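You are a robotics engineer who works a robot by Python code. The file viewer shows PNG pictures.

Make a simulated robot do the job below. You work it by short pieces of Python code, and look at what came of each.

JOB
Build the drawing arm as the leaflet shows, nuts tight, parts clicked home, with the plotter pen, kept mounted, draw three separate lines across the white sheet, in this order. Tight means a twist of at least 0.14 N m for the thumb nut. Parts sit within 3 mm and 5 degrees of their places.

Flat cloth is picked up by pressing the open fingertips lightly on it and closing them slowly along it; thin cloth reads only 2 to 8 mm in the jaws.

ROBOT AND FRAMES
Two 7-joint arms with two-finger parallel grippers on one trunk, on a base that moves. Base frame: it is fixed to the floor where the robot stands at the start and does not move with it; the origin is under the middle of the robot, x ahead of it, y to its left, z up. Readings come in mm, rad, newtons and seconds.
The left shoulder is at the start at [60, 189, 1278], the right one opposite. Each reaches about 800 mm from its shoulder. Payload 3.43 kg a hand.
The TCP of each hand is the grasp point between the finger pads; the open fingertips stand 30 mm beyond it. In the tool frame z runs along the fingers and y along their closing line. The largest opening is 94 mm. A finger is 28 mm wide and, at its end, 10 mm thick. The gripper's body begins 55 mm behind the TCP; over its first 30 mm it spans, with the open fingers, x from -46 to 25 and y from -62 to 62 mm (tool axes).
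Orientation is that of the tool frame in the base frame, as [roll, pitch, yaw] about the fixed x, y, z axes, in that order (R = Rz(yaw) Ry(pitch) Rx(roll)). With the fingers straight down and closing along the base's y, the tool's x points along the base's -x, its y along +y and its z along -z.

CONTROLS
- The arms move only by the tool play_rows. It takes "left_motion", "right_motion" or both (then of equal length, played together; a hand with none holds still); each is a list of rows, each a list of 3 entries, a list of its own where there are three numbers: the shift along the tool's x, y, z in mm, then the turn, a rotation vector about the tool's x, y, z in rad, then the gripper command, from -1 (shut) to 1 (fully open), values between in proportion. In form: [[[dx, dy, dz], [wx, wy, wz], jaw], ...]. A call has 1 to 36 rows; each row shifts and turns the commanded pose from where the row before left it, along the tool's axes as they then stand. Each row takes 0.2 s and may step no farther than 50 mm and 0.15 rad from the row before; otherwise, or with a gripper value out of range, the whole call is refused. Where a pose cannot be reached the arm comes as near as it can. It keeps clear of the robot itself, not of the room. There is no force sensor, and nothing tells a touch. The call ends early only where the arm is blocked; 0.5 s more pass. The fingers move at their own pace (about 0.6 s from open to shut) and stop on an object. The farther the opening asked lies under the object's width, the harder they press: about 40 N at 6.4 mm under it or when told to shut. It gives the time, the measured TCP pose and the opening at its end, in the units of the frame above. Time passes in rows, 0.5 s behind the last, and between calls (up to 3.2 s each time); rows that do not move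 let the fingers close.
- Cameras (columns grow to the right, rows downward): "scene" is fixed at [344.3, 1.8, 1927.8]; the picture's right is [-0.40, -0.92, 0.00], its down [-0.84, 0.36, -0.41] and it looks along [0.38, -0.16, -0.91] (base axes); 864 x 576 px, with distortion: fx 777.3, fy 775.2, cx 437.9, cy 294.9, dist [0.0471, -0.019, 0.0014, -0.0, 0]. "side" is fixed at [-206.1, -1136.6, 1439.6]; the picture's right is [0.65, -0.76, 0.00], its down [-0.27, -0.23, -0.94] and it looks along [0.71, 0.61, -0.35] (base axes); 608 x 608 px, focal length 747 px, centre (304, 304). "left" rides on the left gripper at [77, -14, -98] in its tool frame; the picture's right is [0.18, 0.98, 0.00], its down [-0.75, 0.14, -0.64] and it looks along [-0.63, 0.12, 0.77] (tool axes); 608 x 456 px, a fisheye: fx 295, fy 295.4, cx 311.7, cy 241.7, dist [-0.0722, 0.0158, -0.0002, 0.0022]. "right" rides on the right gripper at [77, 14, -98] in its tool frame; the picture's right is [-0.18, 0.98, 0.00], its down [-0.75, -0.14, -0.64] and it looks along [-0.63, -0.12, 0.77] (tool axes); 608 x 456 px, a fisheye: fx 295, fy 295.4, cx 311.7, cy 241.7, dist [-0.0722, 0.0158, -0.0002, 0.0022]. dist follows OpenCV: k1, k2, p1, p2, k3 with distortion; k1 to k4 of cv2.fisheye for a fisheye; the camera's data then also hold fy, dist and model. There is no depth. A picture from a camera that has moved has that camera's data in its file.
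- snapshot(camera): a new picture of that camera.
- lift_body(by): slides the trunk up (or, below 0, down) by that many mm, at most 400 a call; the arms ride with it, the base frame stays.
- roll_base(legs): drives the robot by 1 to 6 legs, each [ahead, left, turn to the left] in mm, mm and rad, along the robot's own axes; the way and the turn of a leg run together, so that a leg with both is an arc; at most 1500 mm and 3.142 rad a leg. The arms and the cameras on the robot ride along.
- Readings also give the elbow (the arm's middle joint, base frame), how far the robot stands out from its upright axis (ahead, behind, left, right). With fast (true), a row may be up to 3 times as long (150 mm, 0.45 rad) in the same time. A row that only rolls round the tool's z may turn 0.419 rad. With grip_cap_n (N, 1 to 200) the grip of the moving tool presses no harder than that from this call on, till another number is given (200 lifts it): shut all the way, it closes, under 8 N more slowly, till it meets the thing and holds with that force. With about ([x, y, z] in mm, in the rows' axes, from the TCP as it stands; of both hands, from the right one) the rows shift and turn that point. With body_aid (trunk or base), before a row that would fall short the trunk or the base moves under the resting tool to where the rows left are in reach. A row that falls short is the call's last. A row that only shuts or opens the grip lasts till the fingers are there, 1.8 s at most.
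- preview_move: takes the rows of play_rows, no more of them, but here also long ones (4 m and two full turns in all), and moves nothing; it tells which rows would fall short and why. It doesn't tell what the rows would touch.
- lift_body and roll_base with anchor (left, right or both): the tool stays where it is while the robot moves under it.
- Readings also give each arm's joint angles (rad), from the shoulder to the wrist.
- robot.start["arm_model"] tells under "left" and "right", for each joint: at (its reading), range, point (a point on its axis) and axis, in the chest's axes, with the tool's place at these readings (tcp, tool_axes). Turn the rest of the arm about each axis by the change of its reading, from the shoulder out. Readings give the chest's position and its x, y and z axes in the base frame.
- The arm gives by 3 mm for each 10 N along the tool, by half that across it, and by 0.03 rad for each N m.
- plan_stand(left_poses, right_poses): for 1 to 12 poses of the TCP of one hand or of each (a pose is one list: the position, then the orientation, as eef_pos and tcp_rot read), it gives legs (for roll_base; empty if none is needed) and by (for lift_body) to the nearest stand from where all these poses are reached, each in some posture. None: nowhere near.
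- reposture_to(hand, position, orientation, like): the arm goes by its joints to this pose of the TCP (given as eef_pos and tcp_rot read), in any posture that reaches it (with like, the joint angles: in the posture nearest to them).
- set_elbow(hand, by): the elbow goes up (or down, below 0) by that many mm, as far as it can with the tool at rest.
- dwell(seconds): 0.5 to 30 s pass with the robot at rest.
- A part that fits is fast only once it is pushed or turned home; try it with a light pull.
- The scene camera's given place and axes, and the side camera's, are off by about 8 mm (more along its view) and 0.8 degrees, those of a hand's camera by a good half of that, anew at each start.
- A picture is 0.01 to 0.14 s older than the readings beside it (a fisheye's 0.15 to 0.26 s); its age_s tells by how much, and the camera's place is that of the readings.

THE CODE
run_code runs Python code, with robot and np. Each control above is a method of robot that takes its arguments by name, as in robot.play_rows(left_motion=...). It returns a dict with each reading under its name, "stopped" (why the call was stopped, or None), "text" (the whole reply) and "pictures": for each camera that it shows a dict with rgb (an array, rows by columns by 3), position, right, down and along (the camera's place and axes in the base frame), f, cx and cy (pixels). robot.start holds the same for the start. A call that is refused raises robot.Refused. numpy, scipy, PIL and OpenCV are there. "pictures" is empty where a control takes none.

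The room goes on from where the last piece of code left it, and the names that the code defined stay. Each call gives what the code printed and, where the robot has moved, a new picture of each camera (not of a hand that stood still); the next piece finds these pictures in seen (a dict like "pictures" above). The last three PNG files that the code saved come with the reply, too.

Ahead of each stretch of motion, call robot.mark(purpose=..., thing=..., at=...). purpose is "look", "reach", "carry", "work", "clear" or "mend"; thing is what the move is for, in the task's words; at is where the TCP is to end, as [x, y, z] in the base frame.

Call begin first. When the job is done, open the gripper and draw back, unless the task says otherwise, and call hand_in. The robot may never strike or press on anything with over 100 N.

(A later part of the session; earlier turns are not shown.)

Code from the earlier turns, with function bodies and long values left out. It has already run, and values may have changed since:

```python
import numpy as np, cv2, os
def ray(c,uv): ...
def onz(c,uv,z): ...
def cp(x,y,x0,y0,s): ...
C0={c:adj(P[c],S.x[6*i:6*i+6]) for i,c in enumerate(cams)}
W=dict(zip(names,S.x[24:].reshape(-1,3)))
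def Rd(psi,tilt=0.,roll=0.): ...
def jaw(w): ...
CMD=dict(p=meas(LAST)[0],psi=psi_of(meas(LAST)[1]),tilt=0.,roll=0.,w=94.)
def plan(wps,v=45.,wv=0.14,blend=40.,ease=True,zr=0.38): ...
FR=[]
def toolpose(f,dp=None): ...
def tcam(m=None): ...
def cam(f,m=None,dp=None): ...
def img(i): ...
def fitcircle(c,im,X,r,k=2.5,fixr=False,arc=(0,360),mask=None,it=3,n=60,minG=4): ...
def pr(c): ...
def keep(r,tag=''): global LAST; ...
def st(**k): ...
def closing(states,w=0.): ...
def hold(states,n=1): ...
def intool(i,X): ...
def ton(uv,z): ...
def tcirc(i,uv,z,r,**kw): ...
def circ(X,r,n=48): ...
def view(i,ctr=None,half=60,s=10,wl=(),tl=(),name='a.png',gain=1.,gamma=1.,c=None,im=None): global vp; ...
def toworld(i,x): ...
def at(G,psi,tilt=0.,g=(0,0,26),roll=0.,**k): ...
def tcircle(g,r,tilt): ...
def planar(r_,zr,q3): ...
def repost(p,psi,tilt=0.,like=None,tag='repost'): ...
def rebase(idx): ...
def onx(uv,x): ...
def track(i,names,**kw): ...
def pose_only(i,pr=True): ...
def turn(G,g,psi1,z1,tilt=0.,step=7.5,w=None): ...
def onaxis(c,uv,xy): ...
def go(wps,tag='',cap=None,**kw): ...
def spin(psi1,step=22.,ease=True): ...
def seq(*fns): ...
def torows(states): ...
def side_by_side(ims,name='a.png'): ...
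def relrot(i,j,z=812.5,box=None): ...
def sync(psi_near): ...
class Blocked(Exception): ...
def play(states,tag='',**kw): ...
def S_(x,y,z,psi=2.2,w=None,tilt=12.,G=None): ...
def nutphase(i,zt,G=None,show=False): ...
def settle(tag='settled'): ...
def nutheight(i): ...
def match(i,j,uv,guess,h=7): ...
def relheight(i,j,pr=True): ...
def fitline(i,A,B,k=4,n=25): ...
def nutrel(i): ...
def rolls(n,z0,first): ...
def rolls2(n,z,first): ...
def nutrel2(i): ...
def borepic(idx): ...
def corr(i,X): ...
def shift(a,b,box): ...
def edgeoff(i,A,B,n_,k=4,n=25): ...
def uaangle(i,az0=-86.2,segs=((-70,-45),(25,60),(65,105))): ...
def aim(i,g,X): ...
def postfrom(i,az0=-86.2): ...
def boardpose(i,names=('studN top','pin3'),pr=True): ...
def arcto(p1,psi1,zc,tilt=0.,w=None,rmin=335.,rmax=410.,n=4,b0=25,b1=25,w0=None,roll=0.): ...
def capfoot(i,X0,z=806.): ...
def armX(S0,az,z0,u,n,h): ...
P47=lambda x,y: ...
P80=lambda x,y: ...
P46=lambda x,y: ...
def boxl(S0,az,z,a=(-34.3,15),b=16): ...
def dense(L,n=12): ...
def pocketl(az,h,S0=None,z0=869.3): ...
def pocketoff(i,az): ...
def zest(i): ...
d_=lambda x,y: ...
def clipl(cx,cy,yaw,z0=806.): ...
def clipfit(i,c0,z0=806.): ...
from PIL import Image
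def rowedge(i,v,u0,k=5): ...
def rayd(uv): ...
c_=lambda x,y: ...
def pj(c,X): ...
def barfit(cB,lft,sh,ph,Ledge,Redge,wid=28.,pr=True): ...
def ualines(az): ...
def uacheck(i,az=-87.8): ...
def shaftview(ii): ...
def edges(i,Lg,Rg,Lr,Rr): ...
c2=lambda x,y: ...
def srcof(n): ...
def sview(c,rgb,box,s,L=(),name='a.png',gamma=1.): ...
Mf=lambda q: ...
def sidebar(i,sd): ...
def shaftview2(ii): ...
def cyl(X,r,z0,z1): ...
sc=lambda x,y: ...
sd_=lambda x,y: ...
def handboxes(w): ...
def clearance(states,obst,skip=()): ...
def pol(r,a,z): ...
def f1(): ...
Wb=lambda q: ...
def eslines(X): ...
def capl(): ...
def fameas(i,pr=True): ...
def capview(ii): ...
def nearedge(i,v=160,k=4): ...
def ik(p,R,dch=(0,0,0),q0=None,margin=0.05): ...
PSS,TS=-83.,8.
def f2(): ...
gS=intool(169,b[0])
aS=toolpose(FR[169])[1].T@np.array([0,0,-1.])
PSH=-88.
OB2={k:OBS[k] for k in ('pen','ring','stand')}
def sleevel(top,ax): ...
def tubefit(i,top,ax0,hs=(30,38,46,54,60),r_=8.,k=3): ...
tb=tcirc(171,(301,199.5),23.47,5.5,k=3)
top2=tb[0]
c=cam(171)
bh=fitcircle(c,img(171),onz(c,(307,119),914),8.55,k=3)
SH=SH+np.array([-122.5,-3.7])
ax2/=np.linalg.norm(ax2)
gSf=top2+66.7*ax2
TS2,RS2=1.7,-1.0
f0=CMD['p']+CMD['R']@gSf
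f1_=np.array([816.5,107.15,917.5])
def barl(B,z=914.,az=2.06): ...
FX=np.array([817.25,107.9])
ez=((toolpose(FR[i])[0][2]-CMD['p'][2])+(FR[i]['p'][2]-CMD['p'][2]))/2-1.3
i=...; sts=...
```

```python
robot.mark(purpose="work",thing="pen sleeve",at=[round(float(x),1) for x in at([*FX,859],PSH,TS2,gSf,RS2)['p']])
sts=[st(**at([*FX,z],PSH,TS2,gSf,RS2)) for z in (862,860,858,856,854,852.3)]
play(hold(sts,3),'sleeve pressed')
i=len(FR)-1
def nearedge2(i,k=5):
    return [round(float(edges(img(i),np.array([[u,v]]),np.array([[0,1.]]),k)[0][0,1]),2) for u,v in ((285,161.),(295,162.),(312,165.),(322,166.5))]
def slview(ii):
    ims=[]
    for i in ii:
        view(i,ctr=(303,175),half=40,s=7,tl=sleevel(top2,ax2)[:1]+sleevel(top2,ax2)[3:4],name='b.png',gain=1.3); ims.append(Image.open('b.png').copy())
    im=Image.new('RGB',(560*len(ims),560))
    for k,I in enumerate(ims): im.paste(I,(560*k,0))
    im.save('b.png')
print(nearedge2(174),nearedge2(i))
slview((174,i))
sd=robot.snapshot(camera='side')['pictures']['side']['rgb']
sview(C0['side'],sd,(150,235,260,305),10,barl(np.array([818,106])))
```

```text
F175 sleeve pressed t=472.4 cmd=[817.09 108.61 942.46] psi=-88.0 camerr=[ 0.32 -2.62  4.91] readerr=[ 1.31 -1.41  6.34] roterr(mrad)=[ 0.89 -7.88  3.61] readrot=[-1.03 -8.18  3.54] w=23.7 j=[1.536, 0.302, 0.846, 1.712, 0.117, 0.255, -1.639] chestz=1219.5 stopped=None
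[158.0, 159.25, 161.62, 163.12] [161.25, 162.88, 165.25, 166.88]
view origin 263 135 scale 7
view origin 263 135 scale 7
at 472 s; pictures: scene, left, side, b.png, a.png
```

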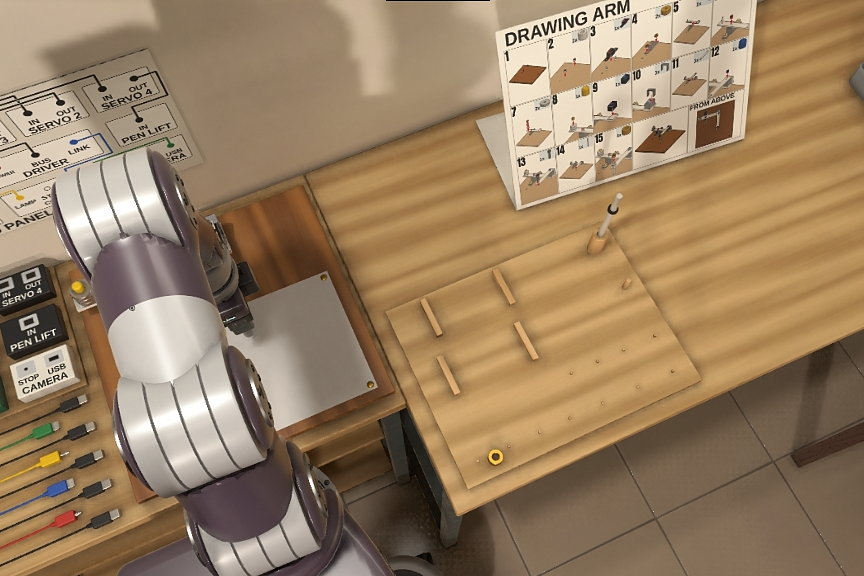

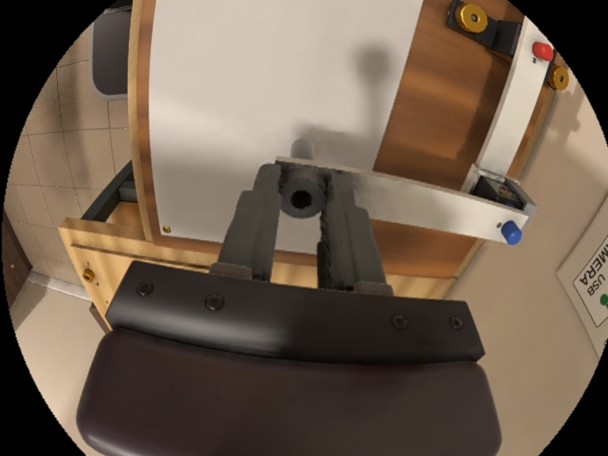

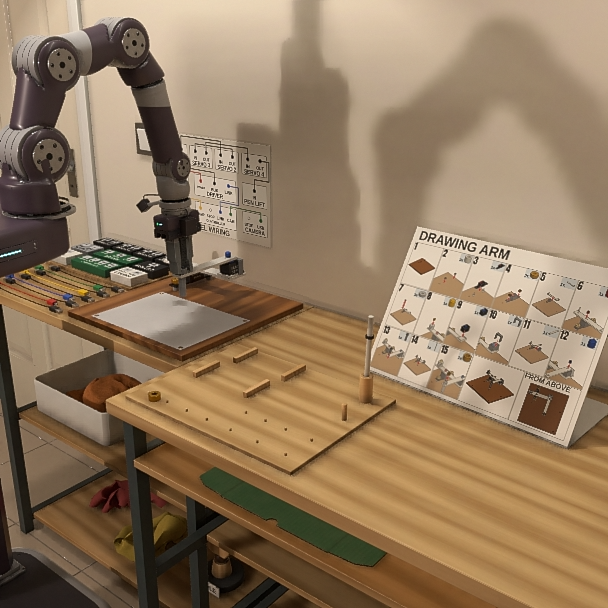

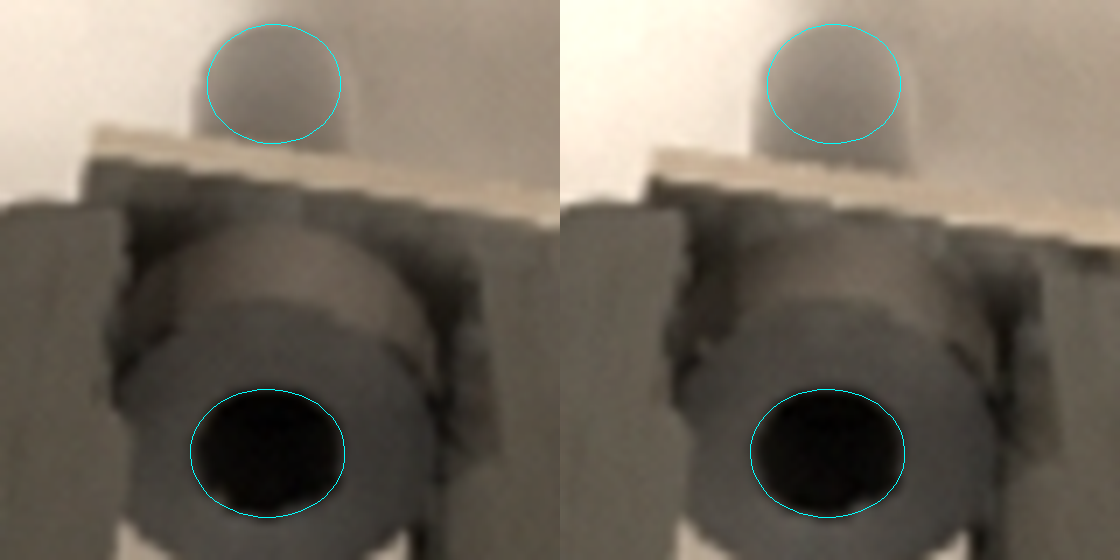

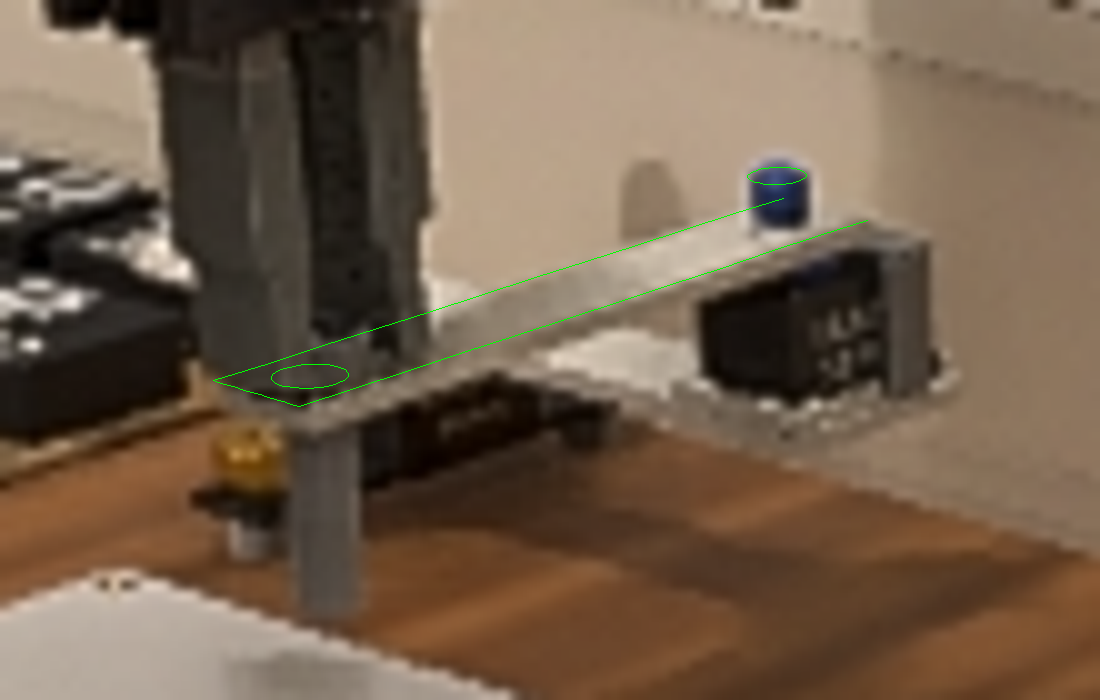

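```python
robot.mark(purpose="work",thing="pen sleeve",at=[round(float(x),1) for x in at([*FX,860],PSH,TS2,gSf,RS2)['p']])
sts=[st(**at([*FX,z],PSH,TS2,gSf,RS2)) for z in (854.5,857,859,860.4,861.2)]
play(hold(sts,3),'sleeve pull')
i=len(FR)-1
print(nearedge2(174),nearedge2(175),nearedge2(i))
slview((174,175,i))
```

```text
F176 sleeve pull t=474.1 cmd=[817.09 108.61 951.36] psi=-88.0 camerr=[-0.   -3.03 -1.11] readerr=[ 0.91 -0.51  0.24] roterr(mrad)=[-0.94  0.51  2.01] readrot=[-2.32 -0.22  3.3 ] w=23.7 j=[1.539, 0.293, 0.843, 1.719, 0.119, 0.269, -1.644] chestz=1218.9 stopped=None
[158.0, 159.25, 161.62, 163.12] [161.25, 162.88, 165.25, 166.88] [161.25, 162.62, 165.38, 166.88]
view origin 263 135 scale 7
view origin 263 135 scale 7
view origin 263 135 scale 7
at 474 s; pictures: scene, side, b.png
```

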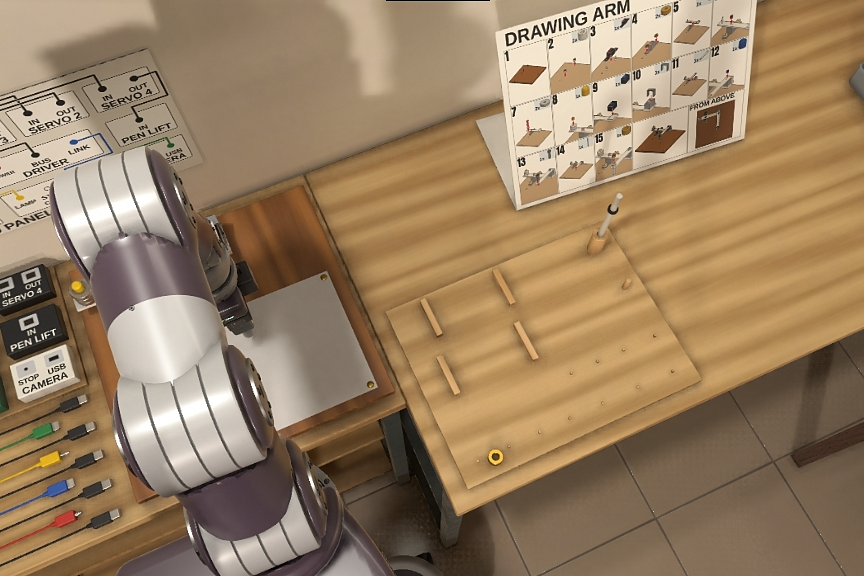

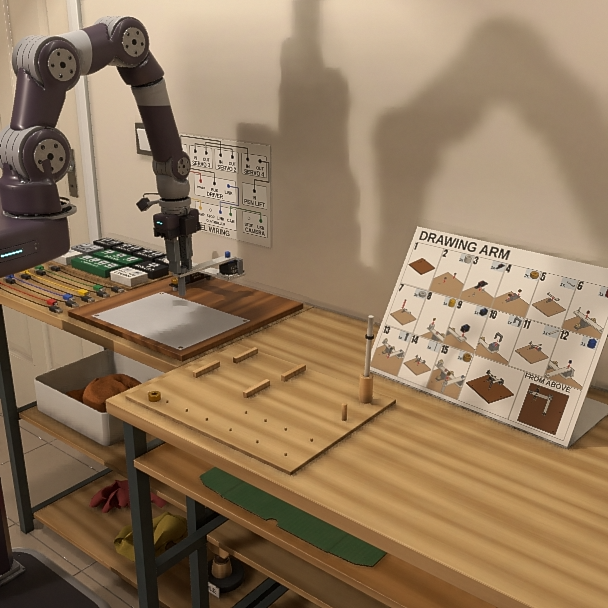

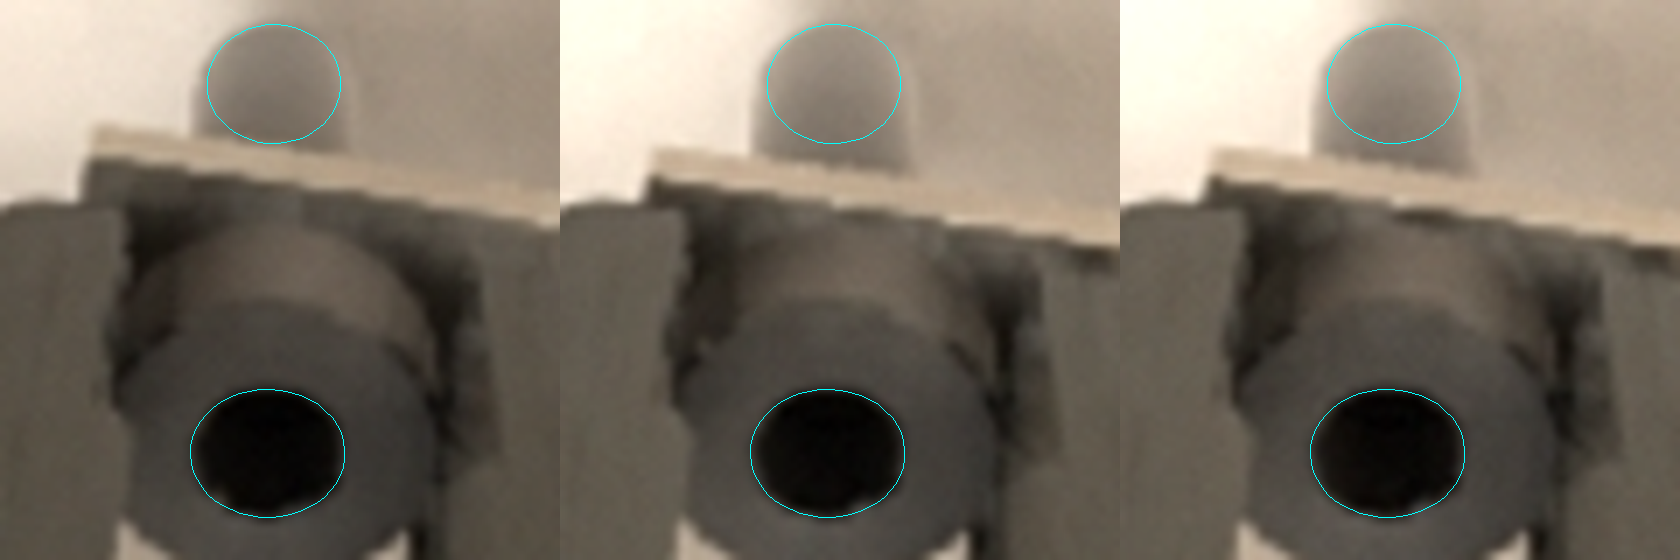

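```python
PSP,TP=-64.,16.
GP=np.array([771.3,-447.6,938.7]); gP=np.array([4.,0,30])
hov=at(GP,PSP,TP,gP+[0,0,37])
p0=at([*FX,859.6],PSH,TS2,gSf,RS2)['p']
s_rel=np.array([st(p=p0),st(p=p0,w=36),st(p=p0+[0,0,1],w=36),st(p=p0+[0,0,8],w=36),st(p=p0+[0,0,20],w=36)])
def f2(): return plan([dict(p=CMD['p']+[0,-4,16],b=12),dict(p=pol(365,-25,1005),psi=-80,tilt=3,roll=0,w=30,b=150),dict(p=pol(480,-56,1018),psi=-68,tilt=11,b=150),dict(p=hov['p'],psi=PSP,tilt=TP)])
allS=seq(lambda:s_rel,f2)
print(len(allS),hov['p'],clearance(allS,OB2))
fin=[st(**at(GP,PSP,TP,gP+[0,0,z]),w=30) for z in (37,20,0)]
print(clearance(fin,OB2))
pv=robot.preview_move(left_motion=torows(np.vstack([allS,fin[1:],st(**at(GP+[0,0,30],PSP,TP,gP)),st(**at(GP+[0,0,60],PSP,TP,gP))])))['text']; print(pv)
if 'every row is in reach' in pv:
    robot.mark(purpose="clear",thing="pen sleeve",at=[round(float(x),1) for x in s_rel[-1][:3]])
    play(s_rel,'sleeve released')
    robot.mark(purpose="reach",thing="plotter pen",at=[round(float(x),1) for x in hov['p']])
    play(hold(f2(),3),'over pen')
    i=len(FR)-1
    Lp=[circ(np.array([771.6,-447.3,z]),r_) for z,r_ in ((854,11.5),(854,5.3))]+[circ(np.array([770.5,-449.2,z]),7.5) for z in (930,935)]+[circ(np.array([770,-450,969.5]),4.7)]
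    view(i,ctr=(305,150),half=70,s=7,wl=Lp,name='b.png',gamma=0.8)
    view(i-1,ctr=(303,165),half=50,s=8,name='a.png',gamma=0.8)
```

```text
19 [ 764.89 -434.46 1004.21] {'pen': (np.float64(9.5), 17.25, 1), 'ring': (np.float64(35.0), 18.0, 1), 'stand': (np.float64(111.9), 18.0, 0)}
{'pen': (np.float64(8.3), 2.0, 3), 'ring': (np.float64(6.2), 2.0, 1), 'stand': (np.float64(75.7), 2.0, 1)}
every row is in reach
F177 sleeve released t=475.8 cmd=[817.09 108.61 969.76] psi=-88.0 camerr=[-0.58 -2.32  0.42] readerr=[-0.29 -3.61  1.94] roterr(mrad)=[ 0.06 -0.06  2.94] readrot=[-2.32 -0.22  3.3 ] w=35.8 j=[1.539, 0.241, 0.817, 1.754, 0.101, 0.312, -1.627] chestz=1218.9 stopped=None
F178 over pen t=479.9 cmd=[ 764.89 -434.46 1004.21] psi=-64.0 camerr=[ 2.46 -2.03  3.38] readerr=[ 3.11 -0.54  3.29] roterr(mrad)=[0.88 0.15 6.91] readrot=[-0.89 -2.15  8.86] w=30.8 j=[0.426, 1.052, 0.237, 0.796, -0.002, 0.773, 0.007] chestz=1219.4 stopped=None
view origin 235 80 scale 7
view origin 253 115 scale 8
at 480 s; pictures: scene, left, side, b.png, a.png
```

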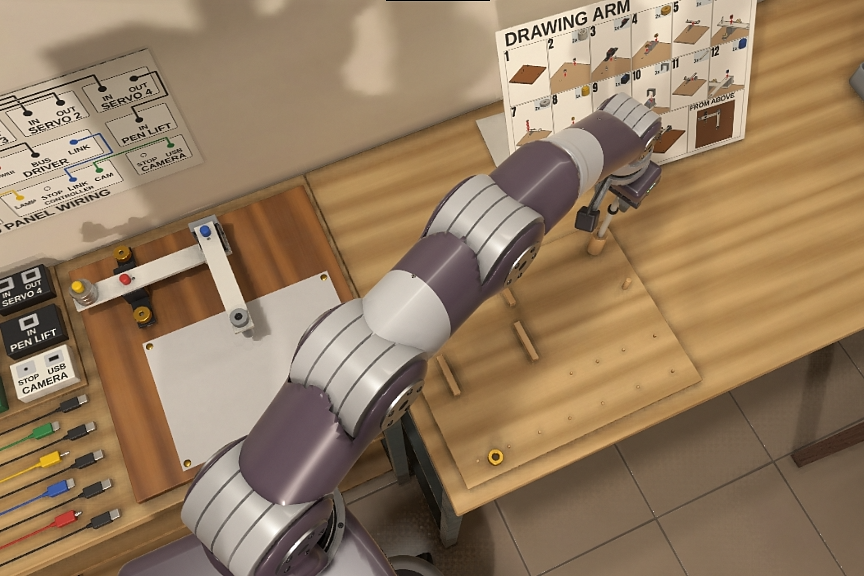

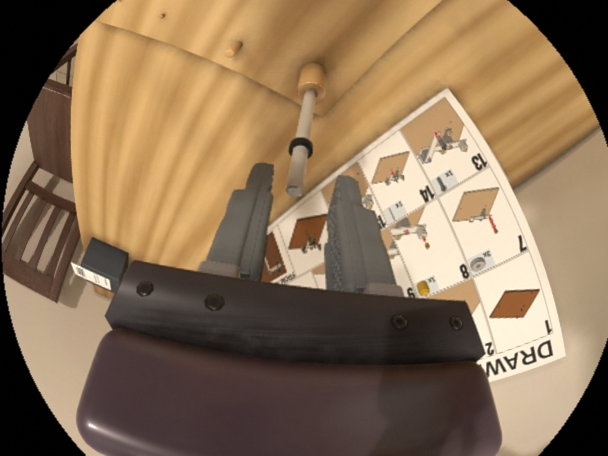

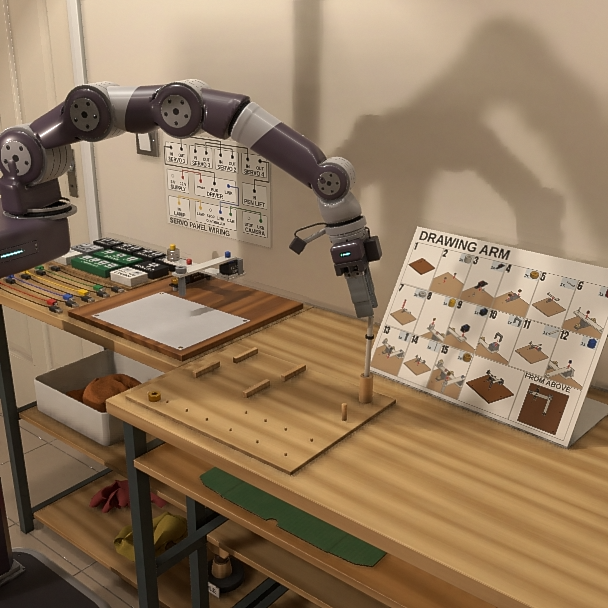

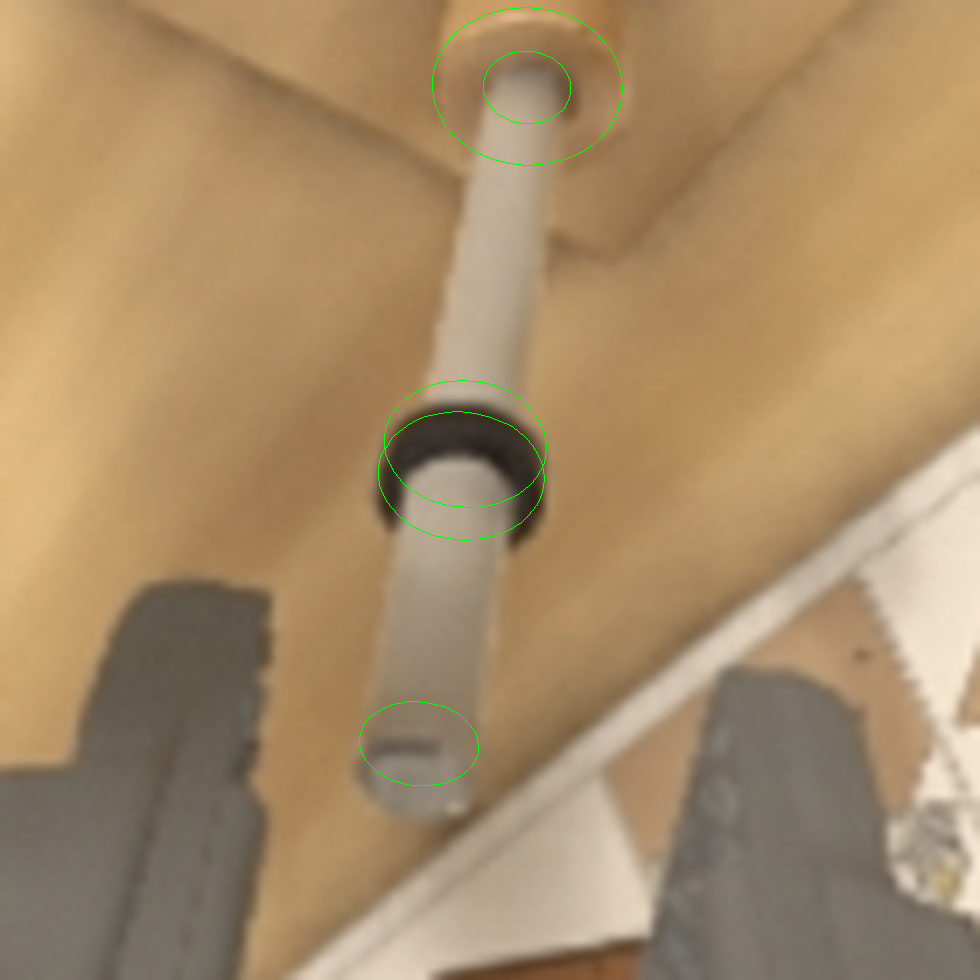

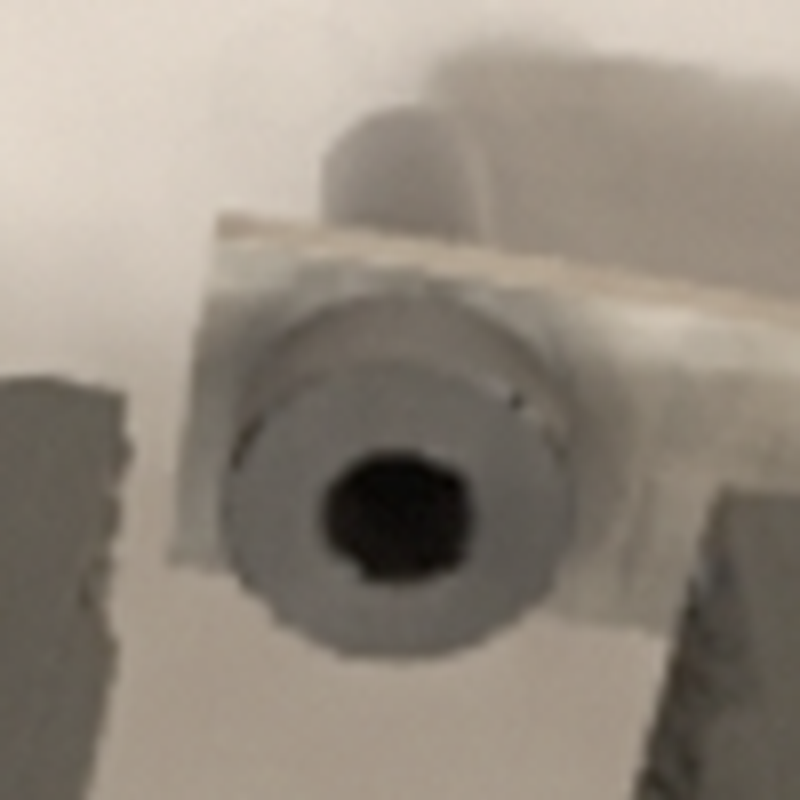

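```python
i=178; c=cam(i)
stc=fitcircle(c,img(i),onz(c,cp(535,92,235,80,7),855.3),11.3,k=2,arc=(30,200)); print('stand top',stc)
stb=fitcircle(c,img(i),onz(c,cp(535,92,235,80,7),855.3),5.5,k=1.5,arc=(10,200)); print('stand bore',stb)
for z in (935,936.5):
    rg=fitcircle(c,img(i),onz(c,cp(460,497,235,80,7),z),4.7,k=2,arc=(40,190)); print('pen at ring',z,rg)
for z in (969.5,971):
    tp=fitcircle(c,img(i),onz(c,cp(416,778,235,80,7),z),4.7,k=2,arc=(-150,20)); print('pen top',z,tp)
print('tool grip pt',toworld(i,gP+[0,0,37]))
view(i,ctr=(305,135),half=70,s=7,wl=[circ(stc[0],stc[1]),circ(stb[0],stb[1]),circ(rg[0],rg[1]),circ(rg[0],7.5),circ(rg[0]-[0,0,5],7.5),circ(tp[0],tp[1])],name='b.png',gamma=0.8)
```

```text
stand top (array([ 773.14, -449.06,  855.3 ]), np.float64(12.391502194675192), np.float64(0.21701344833609548), np.float64(1.0))
stand bore (array([ 772.54, -446.67,  855.3 ]), np.float64(5.191104045815883), np.float64(0.13451240430175918), np.float64(1.0))
pen at ring 935 (array([ 771.81, -451.71,  935.  ]), np.float64(5.073793731239255), np.float64(0.1080301579913808), np.float64(1.0))
pen at ring 936.5 (array([ 771.21, -450.68,  936.5 ]), np.float64(5.022669210756515), np.float64(0.10951249009011392), np.float64(1.0))
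pen top 969.5 (array([ 772.02, -452.91,  969.5 ]), np.float64(5.087865749039314), np.float64(0.11144299865011892), np.float64(1.0))
pen top 971 (array([ 771.24, -451.55,  971.  ]), np.float64(5.023575557530516), np.float64(0.11683586085592187), np.float64(1.0))
tool grip pt [ 773.84 -449.53  942.06]
view origin 235 65 scale 7
at 480 s; pictures: b.png
```

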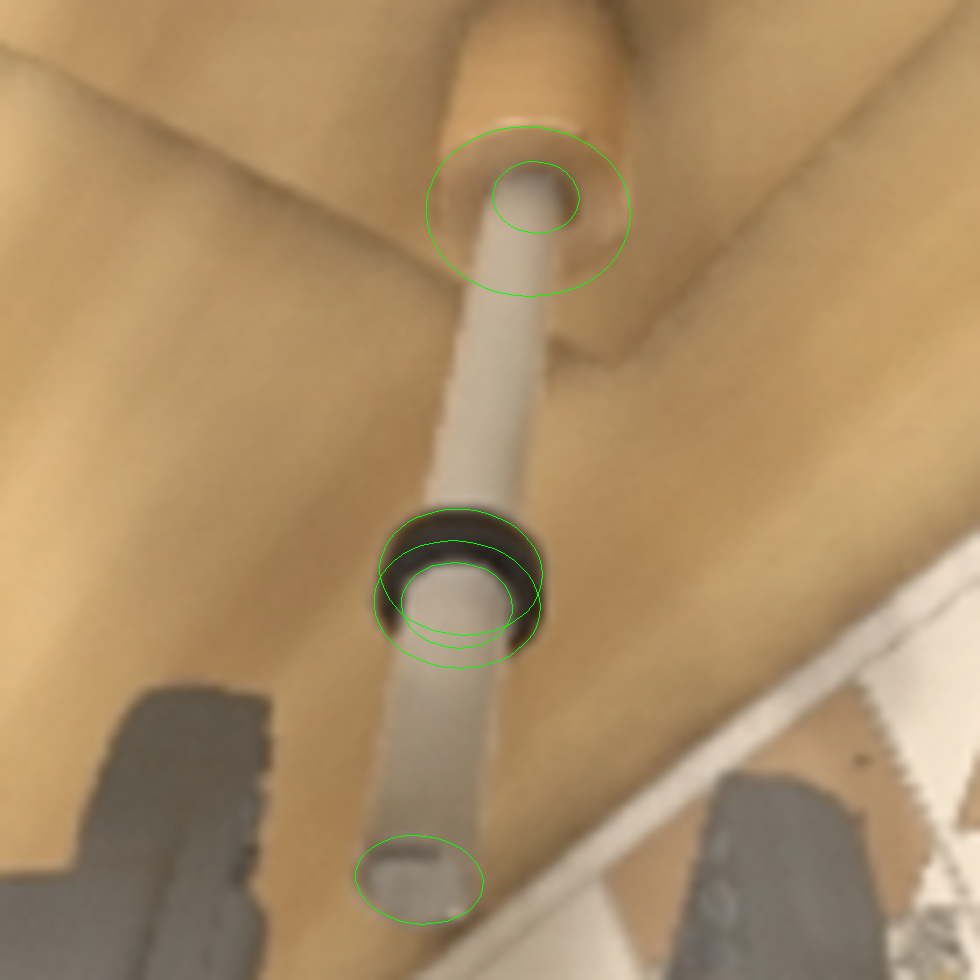

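```python
G2=GP+[-0.76,0,-1.55]
robot.mark(purpose="reach",thing="plotter pen",at=[round(float(x),1) for x in at(G2,PSP,TP,gP)['p']])
sts=[st(**at(G2,PSP,TP,gP+[0,0,z]),w=w) for z,w in ((31,30),(19,30),(8,28),(2,25),(0,22))]
sts=hold(closing(hold(sts,1)),3)
play(sts,'grip pen',grip_cap_n=25)
i=len(FR)-1
Lp=[circ(np.array([772.7,-447.3,855.3]),r_) for r_ in (11.5,5.5)]+[circ(np.array([773,-449.5,z]),7.5) for z in (931.8,936.8)]
view(i,ctr=(305,150),half=70,s=7,wl=Lp,name='b.png',gamma=0.8)
```

```text
F179 grip pen t=482.5 cmd=[ 768.6  -443.62  967.09] psi=-64.0 camerr=[ 2.41 -3.    1.72] readerr=[ 3.6  -2.08  2.41] roterr(mrad)=[-4.51  0.64  8.03] readrot=[-3.53 -1.3   7.31] w=8.5 j=[0.424, 1.201, 0.195, 0.688, -0.002, 0.773, 0.007] chestz=1219.3 stopped=None
view origin 235 80 scale 7
at 483 s; pictures: scene, left, side, b.png
```

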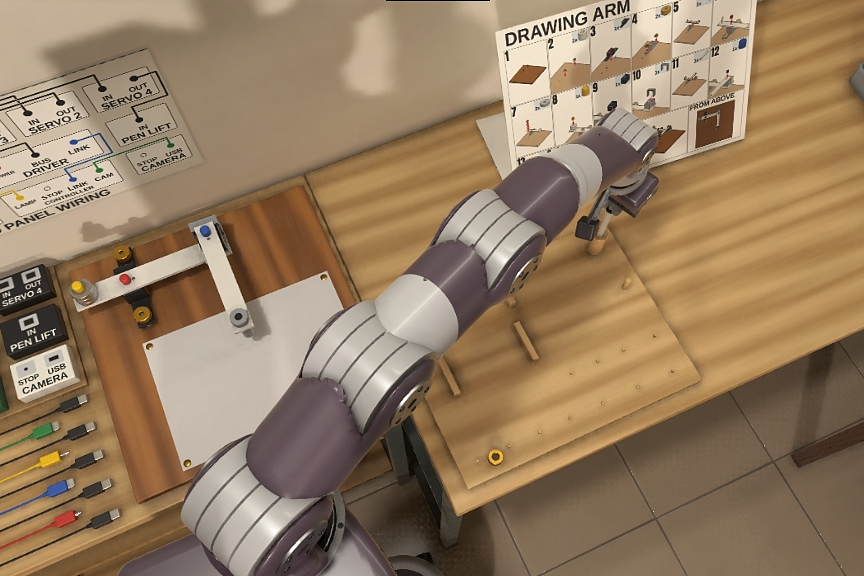

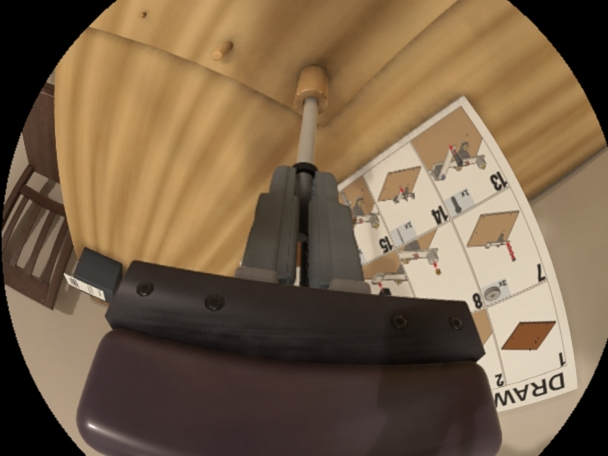

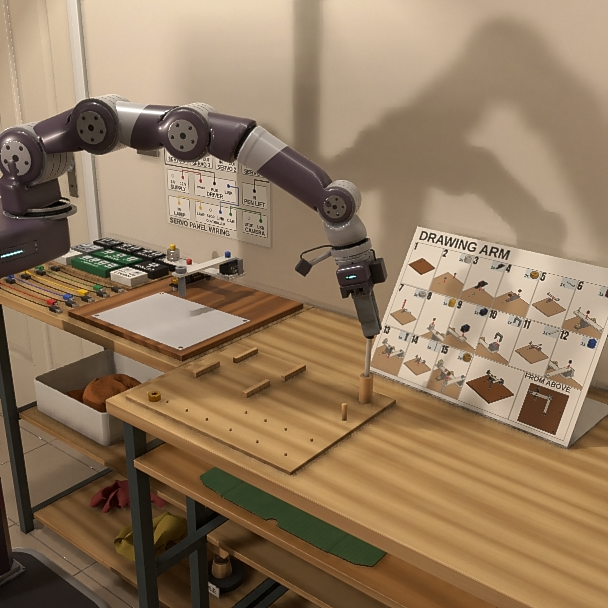

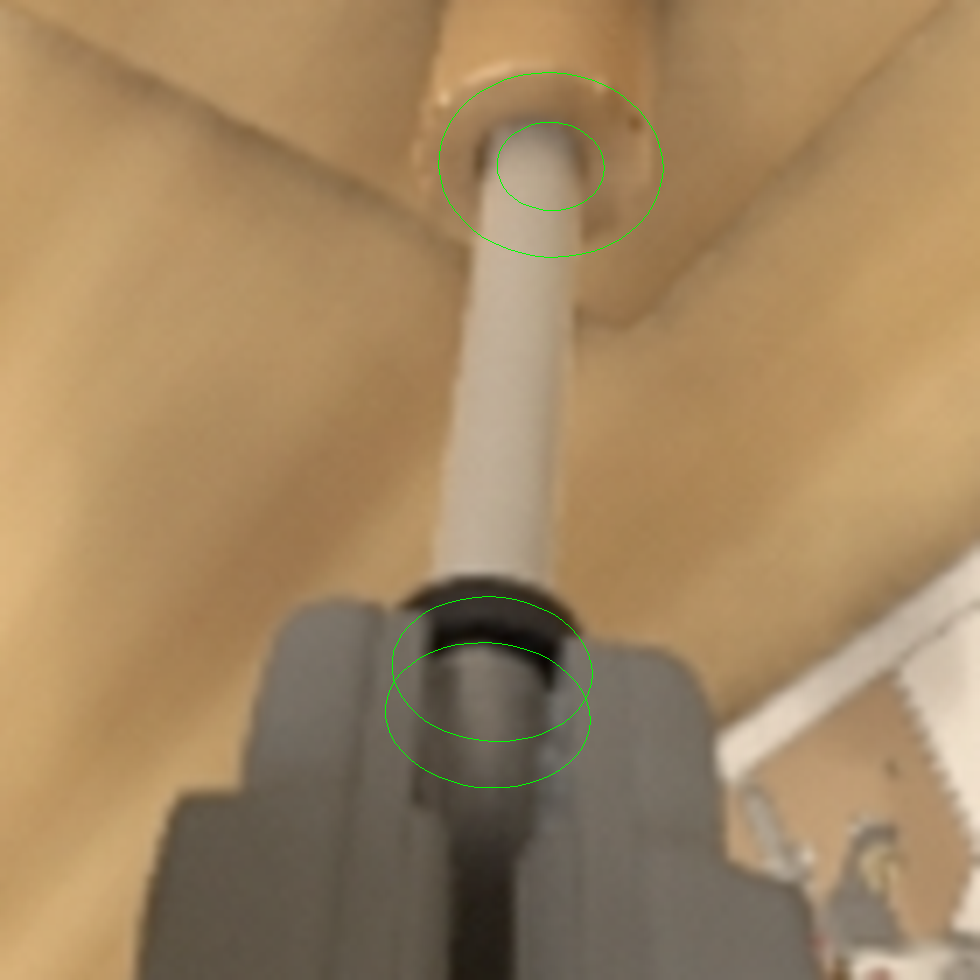

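```python
aP=np.array([np.sin(np.radians(17)),0,np.cos(np.radians(17))])
gPt=np.array([4.,0,30])+133*aP     # tip, if the pen reaches the tray
HS=np.array([817.5,108.3])
tg=at([*HS,940.],PSH,17.,gPt)
def f1(): return [st(p=CMD['p']+[0,0,dz]) for dz in (4,14,28,43,57)]
def f2(): return plan([dict(p=CMD['p']+[-1,2,14],b=10),dict(p=pol(500,-54,1070),psi=-70,b=150),dict(p=pol(385,-28,1105),psi=-80,tilt=17,b=150),dict(p=tg['p']+[0,0,6],psi=PSH,b=6),dict(p=tg['p'])])
sts=hold(seq(f1,f2),3)
print(np.round([s[:3]+Rd(*s[3:6])@gPt for s in sts]))
pv=robot.preview_move(left_motion=torows(sts))['text']; print(pv)
if 'every row is in reach' in pv:
    robot.mark(purpose="carry",thing="plotter pen",at=[round(float(x),1) for x in tg['p']])
    play(sts,'pen over sleeve')
    i=len(FR)-1
    view(i,ctr=(310,120),half=70,s=7,tl=[np.array([[4.,0,30],gPt])],name='b.png',gamma=0.8)
    SD=robot.snapshot(camera='side')['pictures']['side']['rgb']
    sview(C0['side'],SD,(150,170,220,300),8,[[toworld(i,(4,0,30)),toworld(i,gPt)],circ(np.array([817.5,106,926]),12.5)])
```

```text
[[ 770. -446.  808.]
 [ 770. -446.  818.]
 [ 770. -446.  832.]
 [ 770. -446.  847.]
 [ 770. -446.  861.]
 [ 770. -434.  877.]
 [ 776. -393.  886.]
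 [ 783. -351.  895.]
 [ 790. -309.  903.]
 [ 798. -268.  910.]
 [ 806. -226.  917.]
 [ 815. -185.  924.]
 [ 822. -144.  930.]
 [ 828. -101.  936.]
 [ 831.  -59.  940.]
 [ 831.  -16.  943.]
 [ 827.   27.  944.]
 [ 822.   70.  945.]
 [ 818.  100.  946.]
 [ 818.  108.  940.]
 [ 818.  108.  940.]
 [ 818.  108.  940.]
 [ 818.  108.  940.]]
every row is in reach
F180 pen over sleeve t=487.8 cmd=[ 817.33  113.24 1102.86] psi=-88.0 camerr=[-0.79 -1.7   1.03] readerr=[ 0.47 -2.14  0.44] roterr(mrad)=[-1.01 -2.53  3.01] readrot=[-3.2  -2.6   3.06] w=8.5 j=[1.723, -0.026, 0.682, 1.787, 0.426, 0.787, -2.03] chestz=1222.1 stopped=None
view origin 240 50 scale 7
at 488 s; pictures: scene, left, side, b.png, a.png
```

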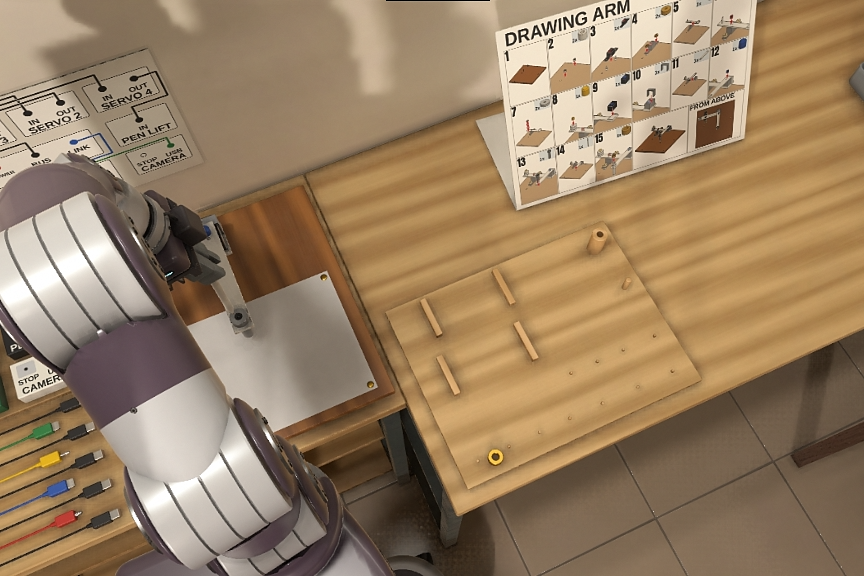

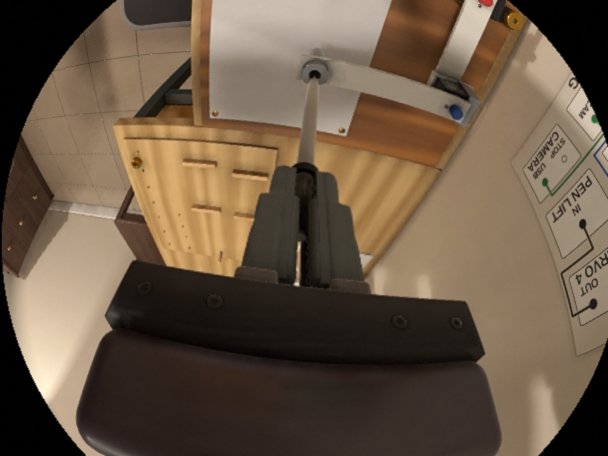

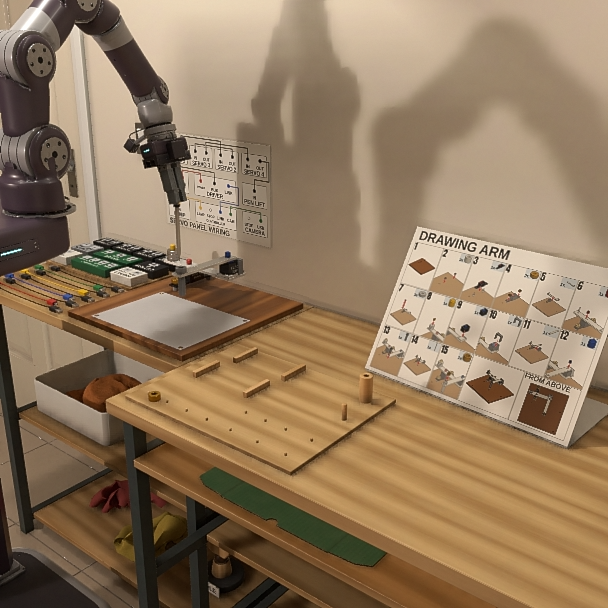

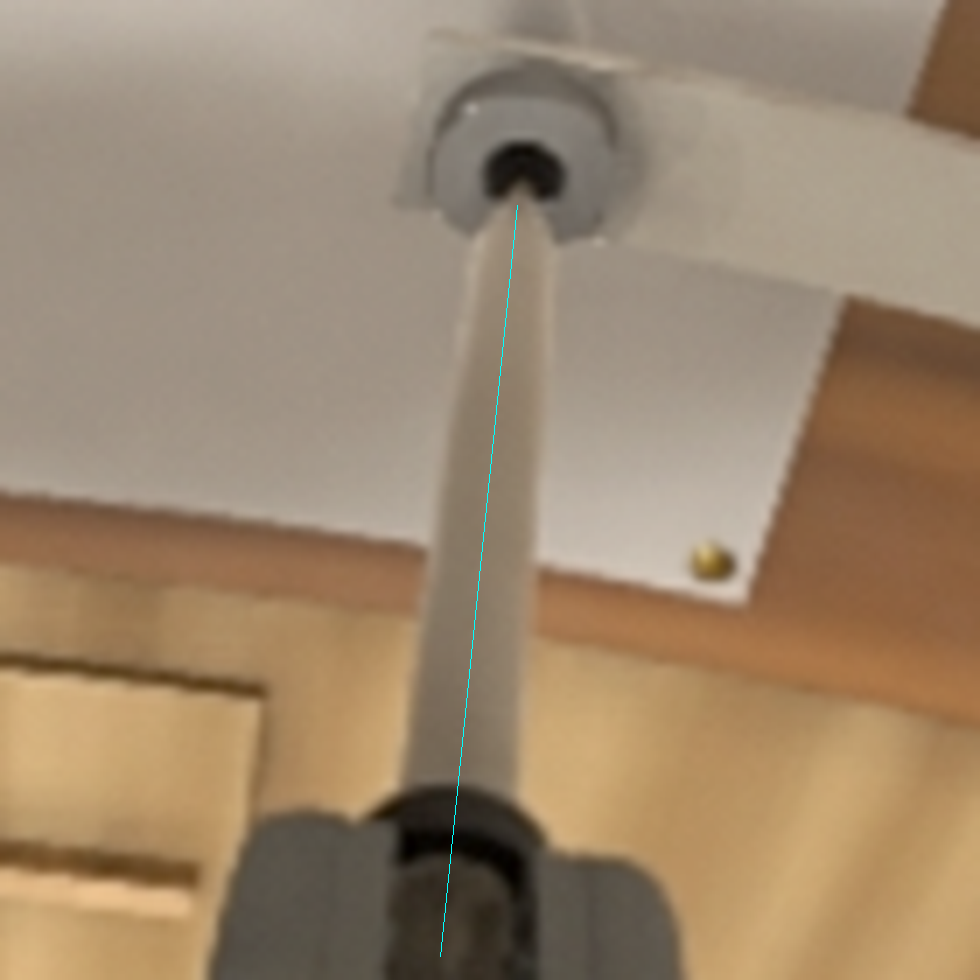

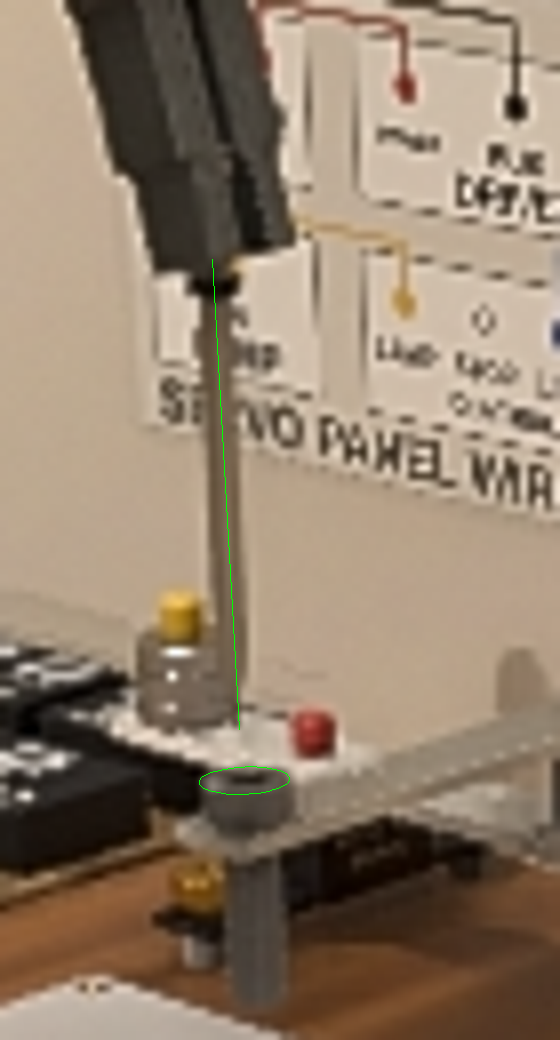

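```python
i=180; c=cam(i)
br=fitcircle(c,img(i),onz(c,cp(524,174,240,50,7),927),5.4,k=2,arc=(-20,200)); print('bore',br)
def penfit(i,A,ax,hs=(15,35,55,75,95,110),r_=4.8,k=2.5):
    tc_=tcam(); o=np.array(tc_['position']); out=[]
    for h in hs:
        Cc=A+h*ax; nn=np.cross(ax,Cc-o); nn/=np.linalg.norm(nn); row=[]
        for sg in (-1,1):
            X=Cc+sg*r_*nn; uv=pj(tc_,X); t=pj(tc_,X+0.1*nn)-uv; sc_=np.linalg.norm(t)/0.1; t/=np.linalg.norm(t)
            e,g=edges(img(i),uv[None],t[None],k); row.append(float((e[0]-uv)@t/sc_))
        out.append((h,round(float((row[0]+row[1])/2*np.sign(nn[1])),2),round(r_+(row[1]-row[0])/2,2)))
    return out
print(penfit(i,np.array([4.,0,30]),aP))
view(i,ctr=(314,80),half=20,s=20,name='b.png',gamma=0.9,tl=[np.array([[4.,0,30],gPt])])
view(i,ctr=(305,172),half=20,s=20,name='a.png',gamma=0.6,tl=[np.array([np.array([4.,0,30])+h*aP+7.5*(np.cos(a)*np.array([aP[2],0,-aP[0]])+np.sin(a)*np.array([0,1,0])) for a in np.linspace(0,6.3,40)]) for h in (4,9)])
uvt=cp(521,183,240,50,7)
for Lp_ in (133,130,127):
    o=np.array(tcam()['position']); d=np.ravel(ray(tcam(),uvt))
    from scipy.optimize import brentq
    t=brentq(lambda t: np.linalg.norm(o+t*d-np.array([4.,0,30]))-Lp_,200,350); X=o+t*d; print(Lp_,np.round(X,1),np.degrees(np.arctan2(X[0]-4,X[2]-30)).round(2),np.round(toworld(i,X),1))
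```

```text
bore (array([817.67, 104.69, 927.  ]), np.float64(5.293479324948256), np.float64(0.008159732201701462), np.float64(1.0))
[(15, -0.0, 5.89), (35, -0.11, 4.24), (55, 0.24, 4.64), (75, 0.09, 4.54), (95, 0.28, 3.95), (110, 0.1, 3.61)]
view origin 294 60 scale 20
view origin 285 152 scale 20
133 [ 46.   -0.2 156.2] 18.42 [816.8 109.7 941.1]
130 [ 46.4  -0.3 152.9] 19.04 [816.6 111.1 944.1]
127 [ 46.8  -0.5 149.6] 19.7 [816.4 112.4 947.2]
at 488 s; pictures: b.png, a.png
```

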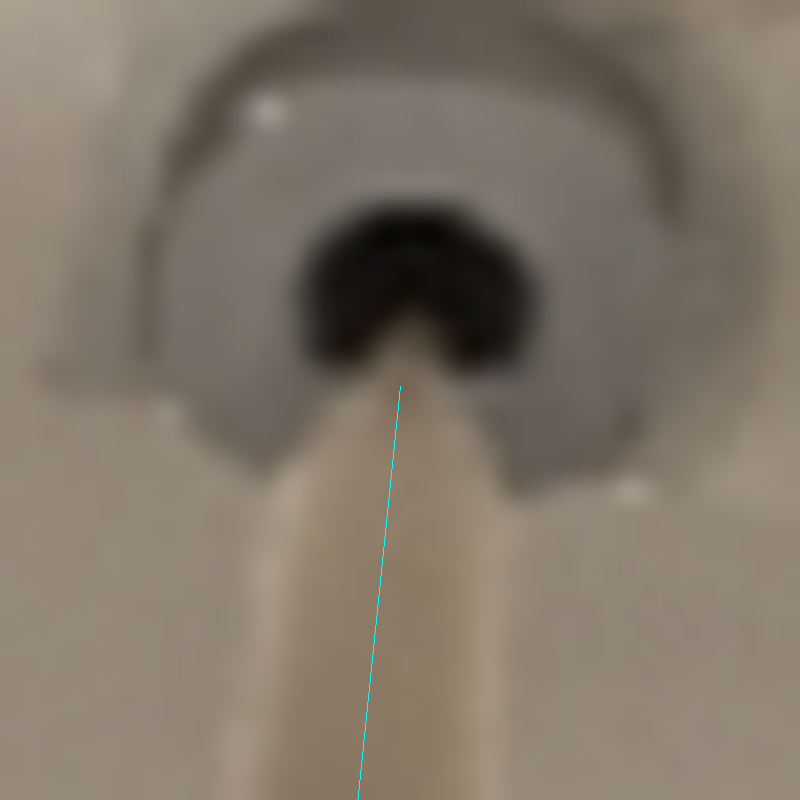

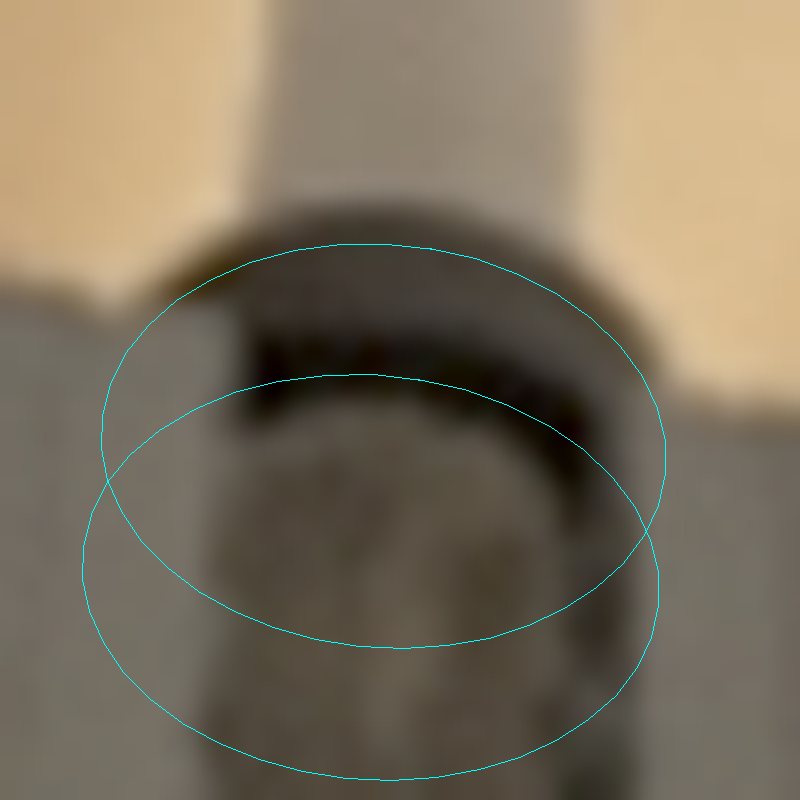

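```python
gPt=np.array([46.,-0.2,156.2]); TP2=17.8
t0=CMD['p']+CMD['R']@gPt; d=br[0][:2]-toworld(180,gPt)[:2]; HX=t0[:2]+d; print(t0,HX)
robot.mark(purpose="carry",thing="plotter pen",at=[round(float(x),1) for x in at([*HX,818],PSH,TP2,gPt)['p']])
sts=[st(**at([*(t0[:2]+d*u),z],PSH,17+0.8*u,gPt)) for u,z in ((0.4,939),(0.85,936),(1,931),(1,924),(1,916),(1,909),(1,905))]
play(hold(sts,2),'pen started')
i=len(FR)-1
ez=((toolpose(FR[i])[0][2]-CMD['p'][2])+(FR[i]['p'][2]-CMD['p'][2]))/2-1.0; print('z err',ez)
view(i,ctr=(314,95),half=35,s=10,name='a.png',gamma=0.9,tl=[np.array([[5.4,0,30],gPt])])
if ez<1.5:
    sts=[st(**at([*HX,z],PSH,TP2,gPt)) for z in (899,887,873,859,845,832,823,819,818)]
    play(hold(sts,2),'pen down')
    i=len(FR)-1
    view(i,ctr=(310,120),half=70,s=7,name='b.png',gamma=0.9,tl=[np.array([[5.4,0,30],gPt])])
```

```text
[817.19 111.56 940.03] [818.04 106.56]
F181 pen started t=489.7 cmd=[ 818.11  110.51 1067.78] psi=-88.0 camerr=[-1.44 -1.85  1.13] readerr=[-0.11 -2.01  1.52] roterr(mrad)=[ 0.13 -3.28  4.33] readrot=[ 0.86 -5.3   4.  ] w=8.5 j=[1.723, 0.026, 0.75, 1.772, 0.494, 0.695, -2.114] chestz=1222.1 stopped=None
z err 0.32289719041261833
view origin 279 60 scale 10
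F182 pen down t=492.0 cmd=[818.11 110.51 980.78] psi=-88.0 camerr=[ 0.01 -2.58  1.02] readerr=[ 1.59 -1.01  0.62] roterr(mrad)=[ 1.38 -4.26  3.27] readrot=[-1.14 -5.37  4.01] w=8.5 j=[1.721, 0.182, 0.915, 1.651, 0.651, 0.525, -2.302] chestz=1215.6 stopped=None
view origin 240 50 scale 7
at 492 s; pictures: scene, left, side, a.png, b.png
```

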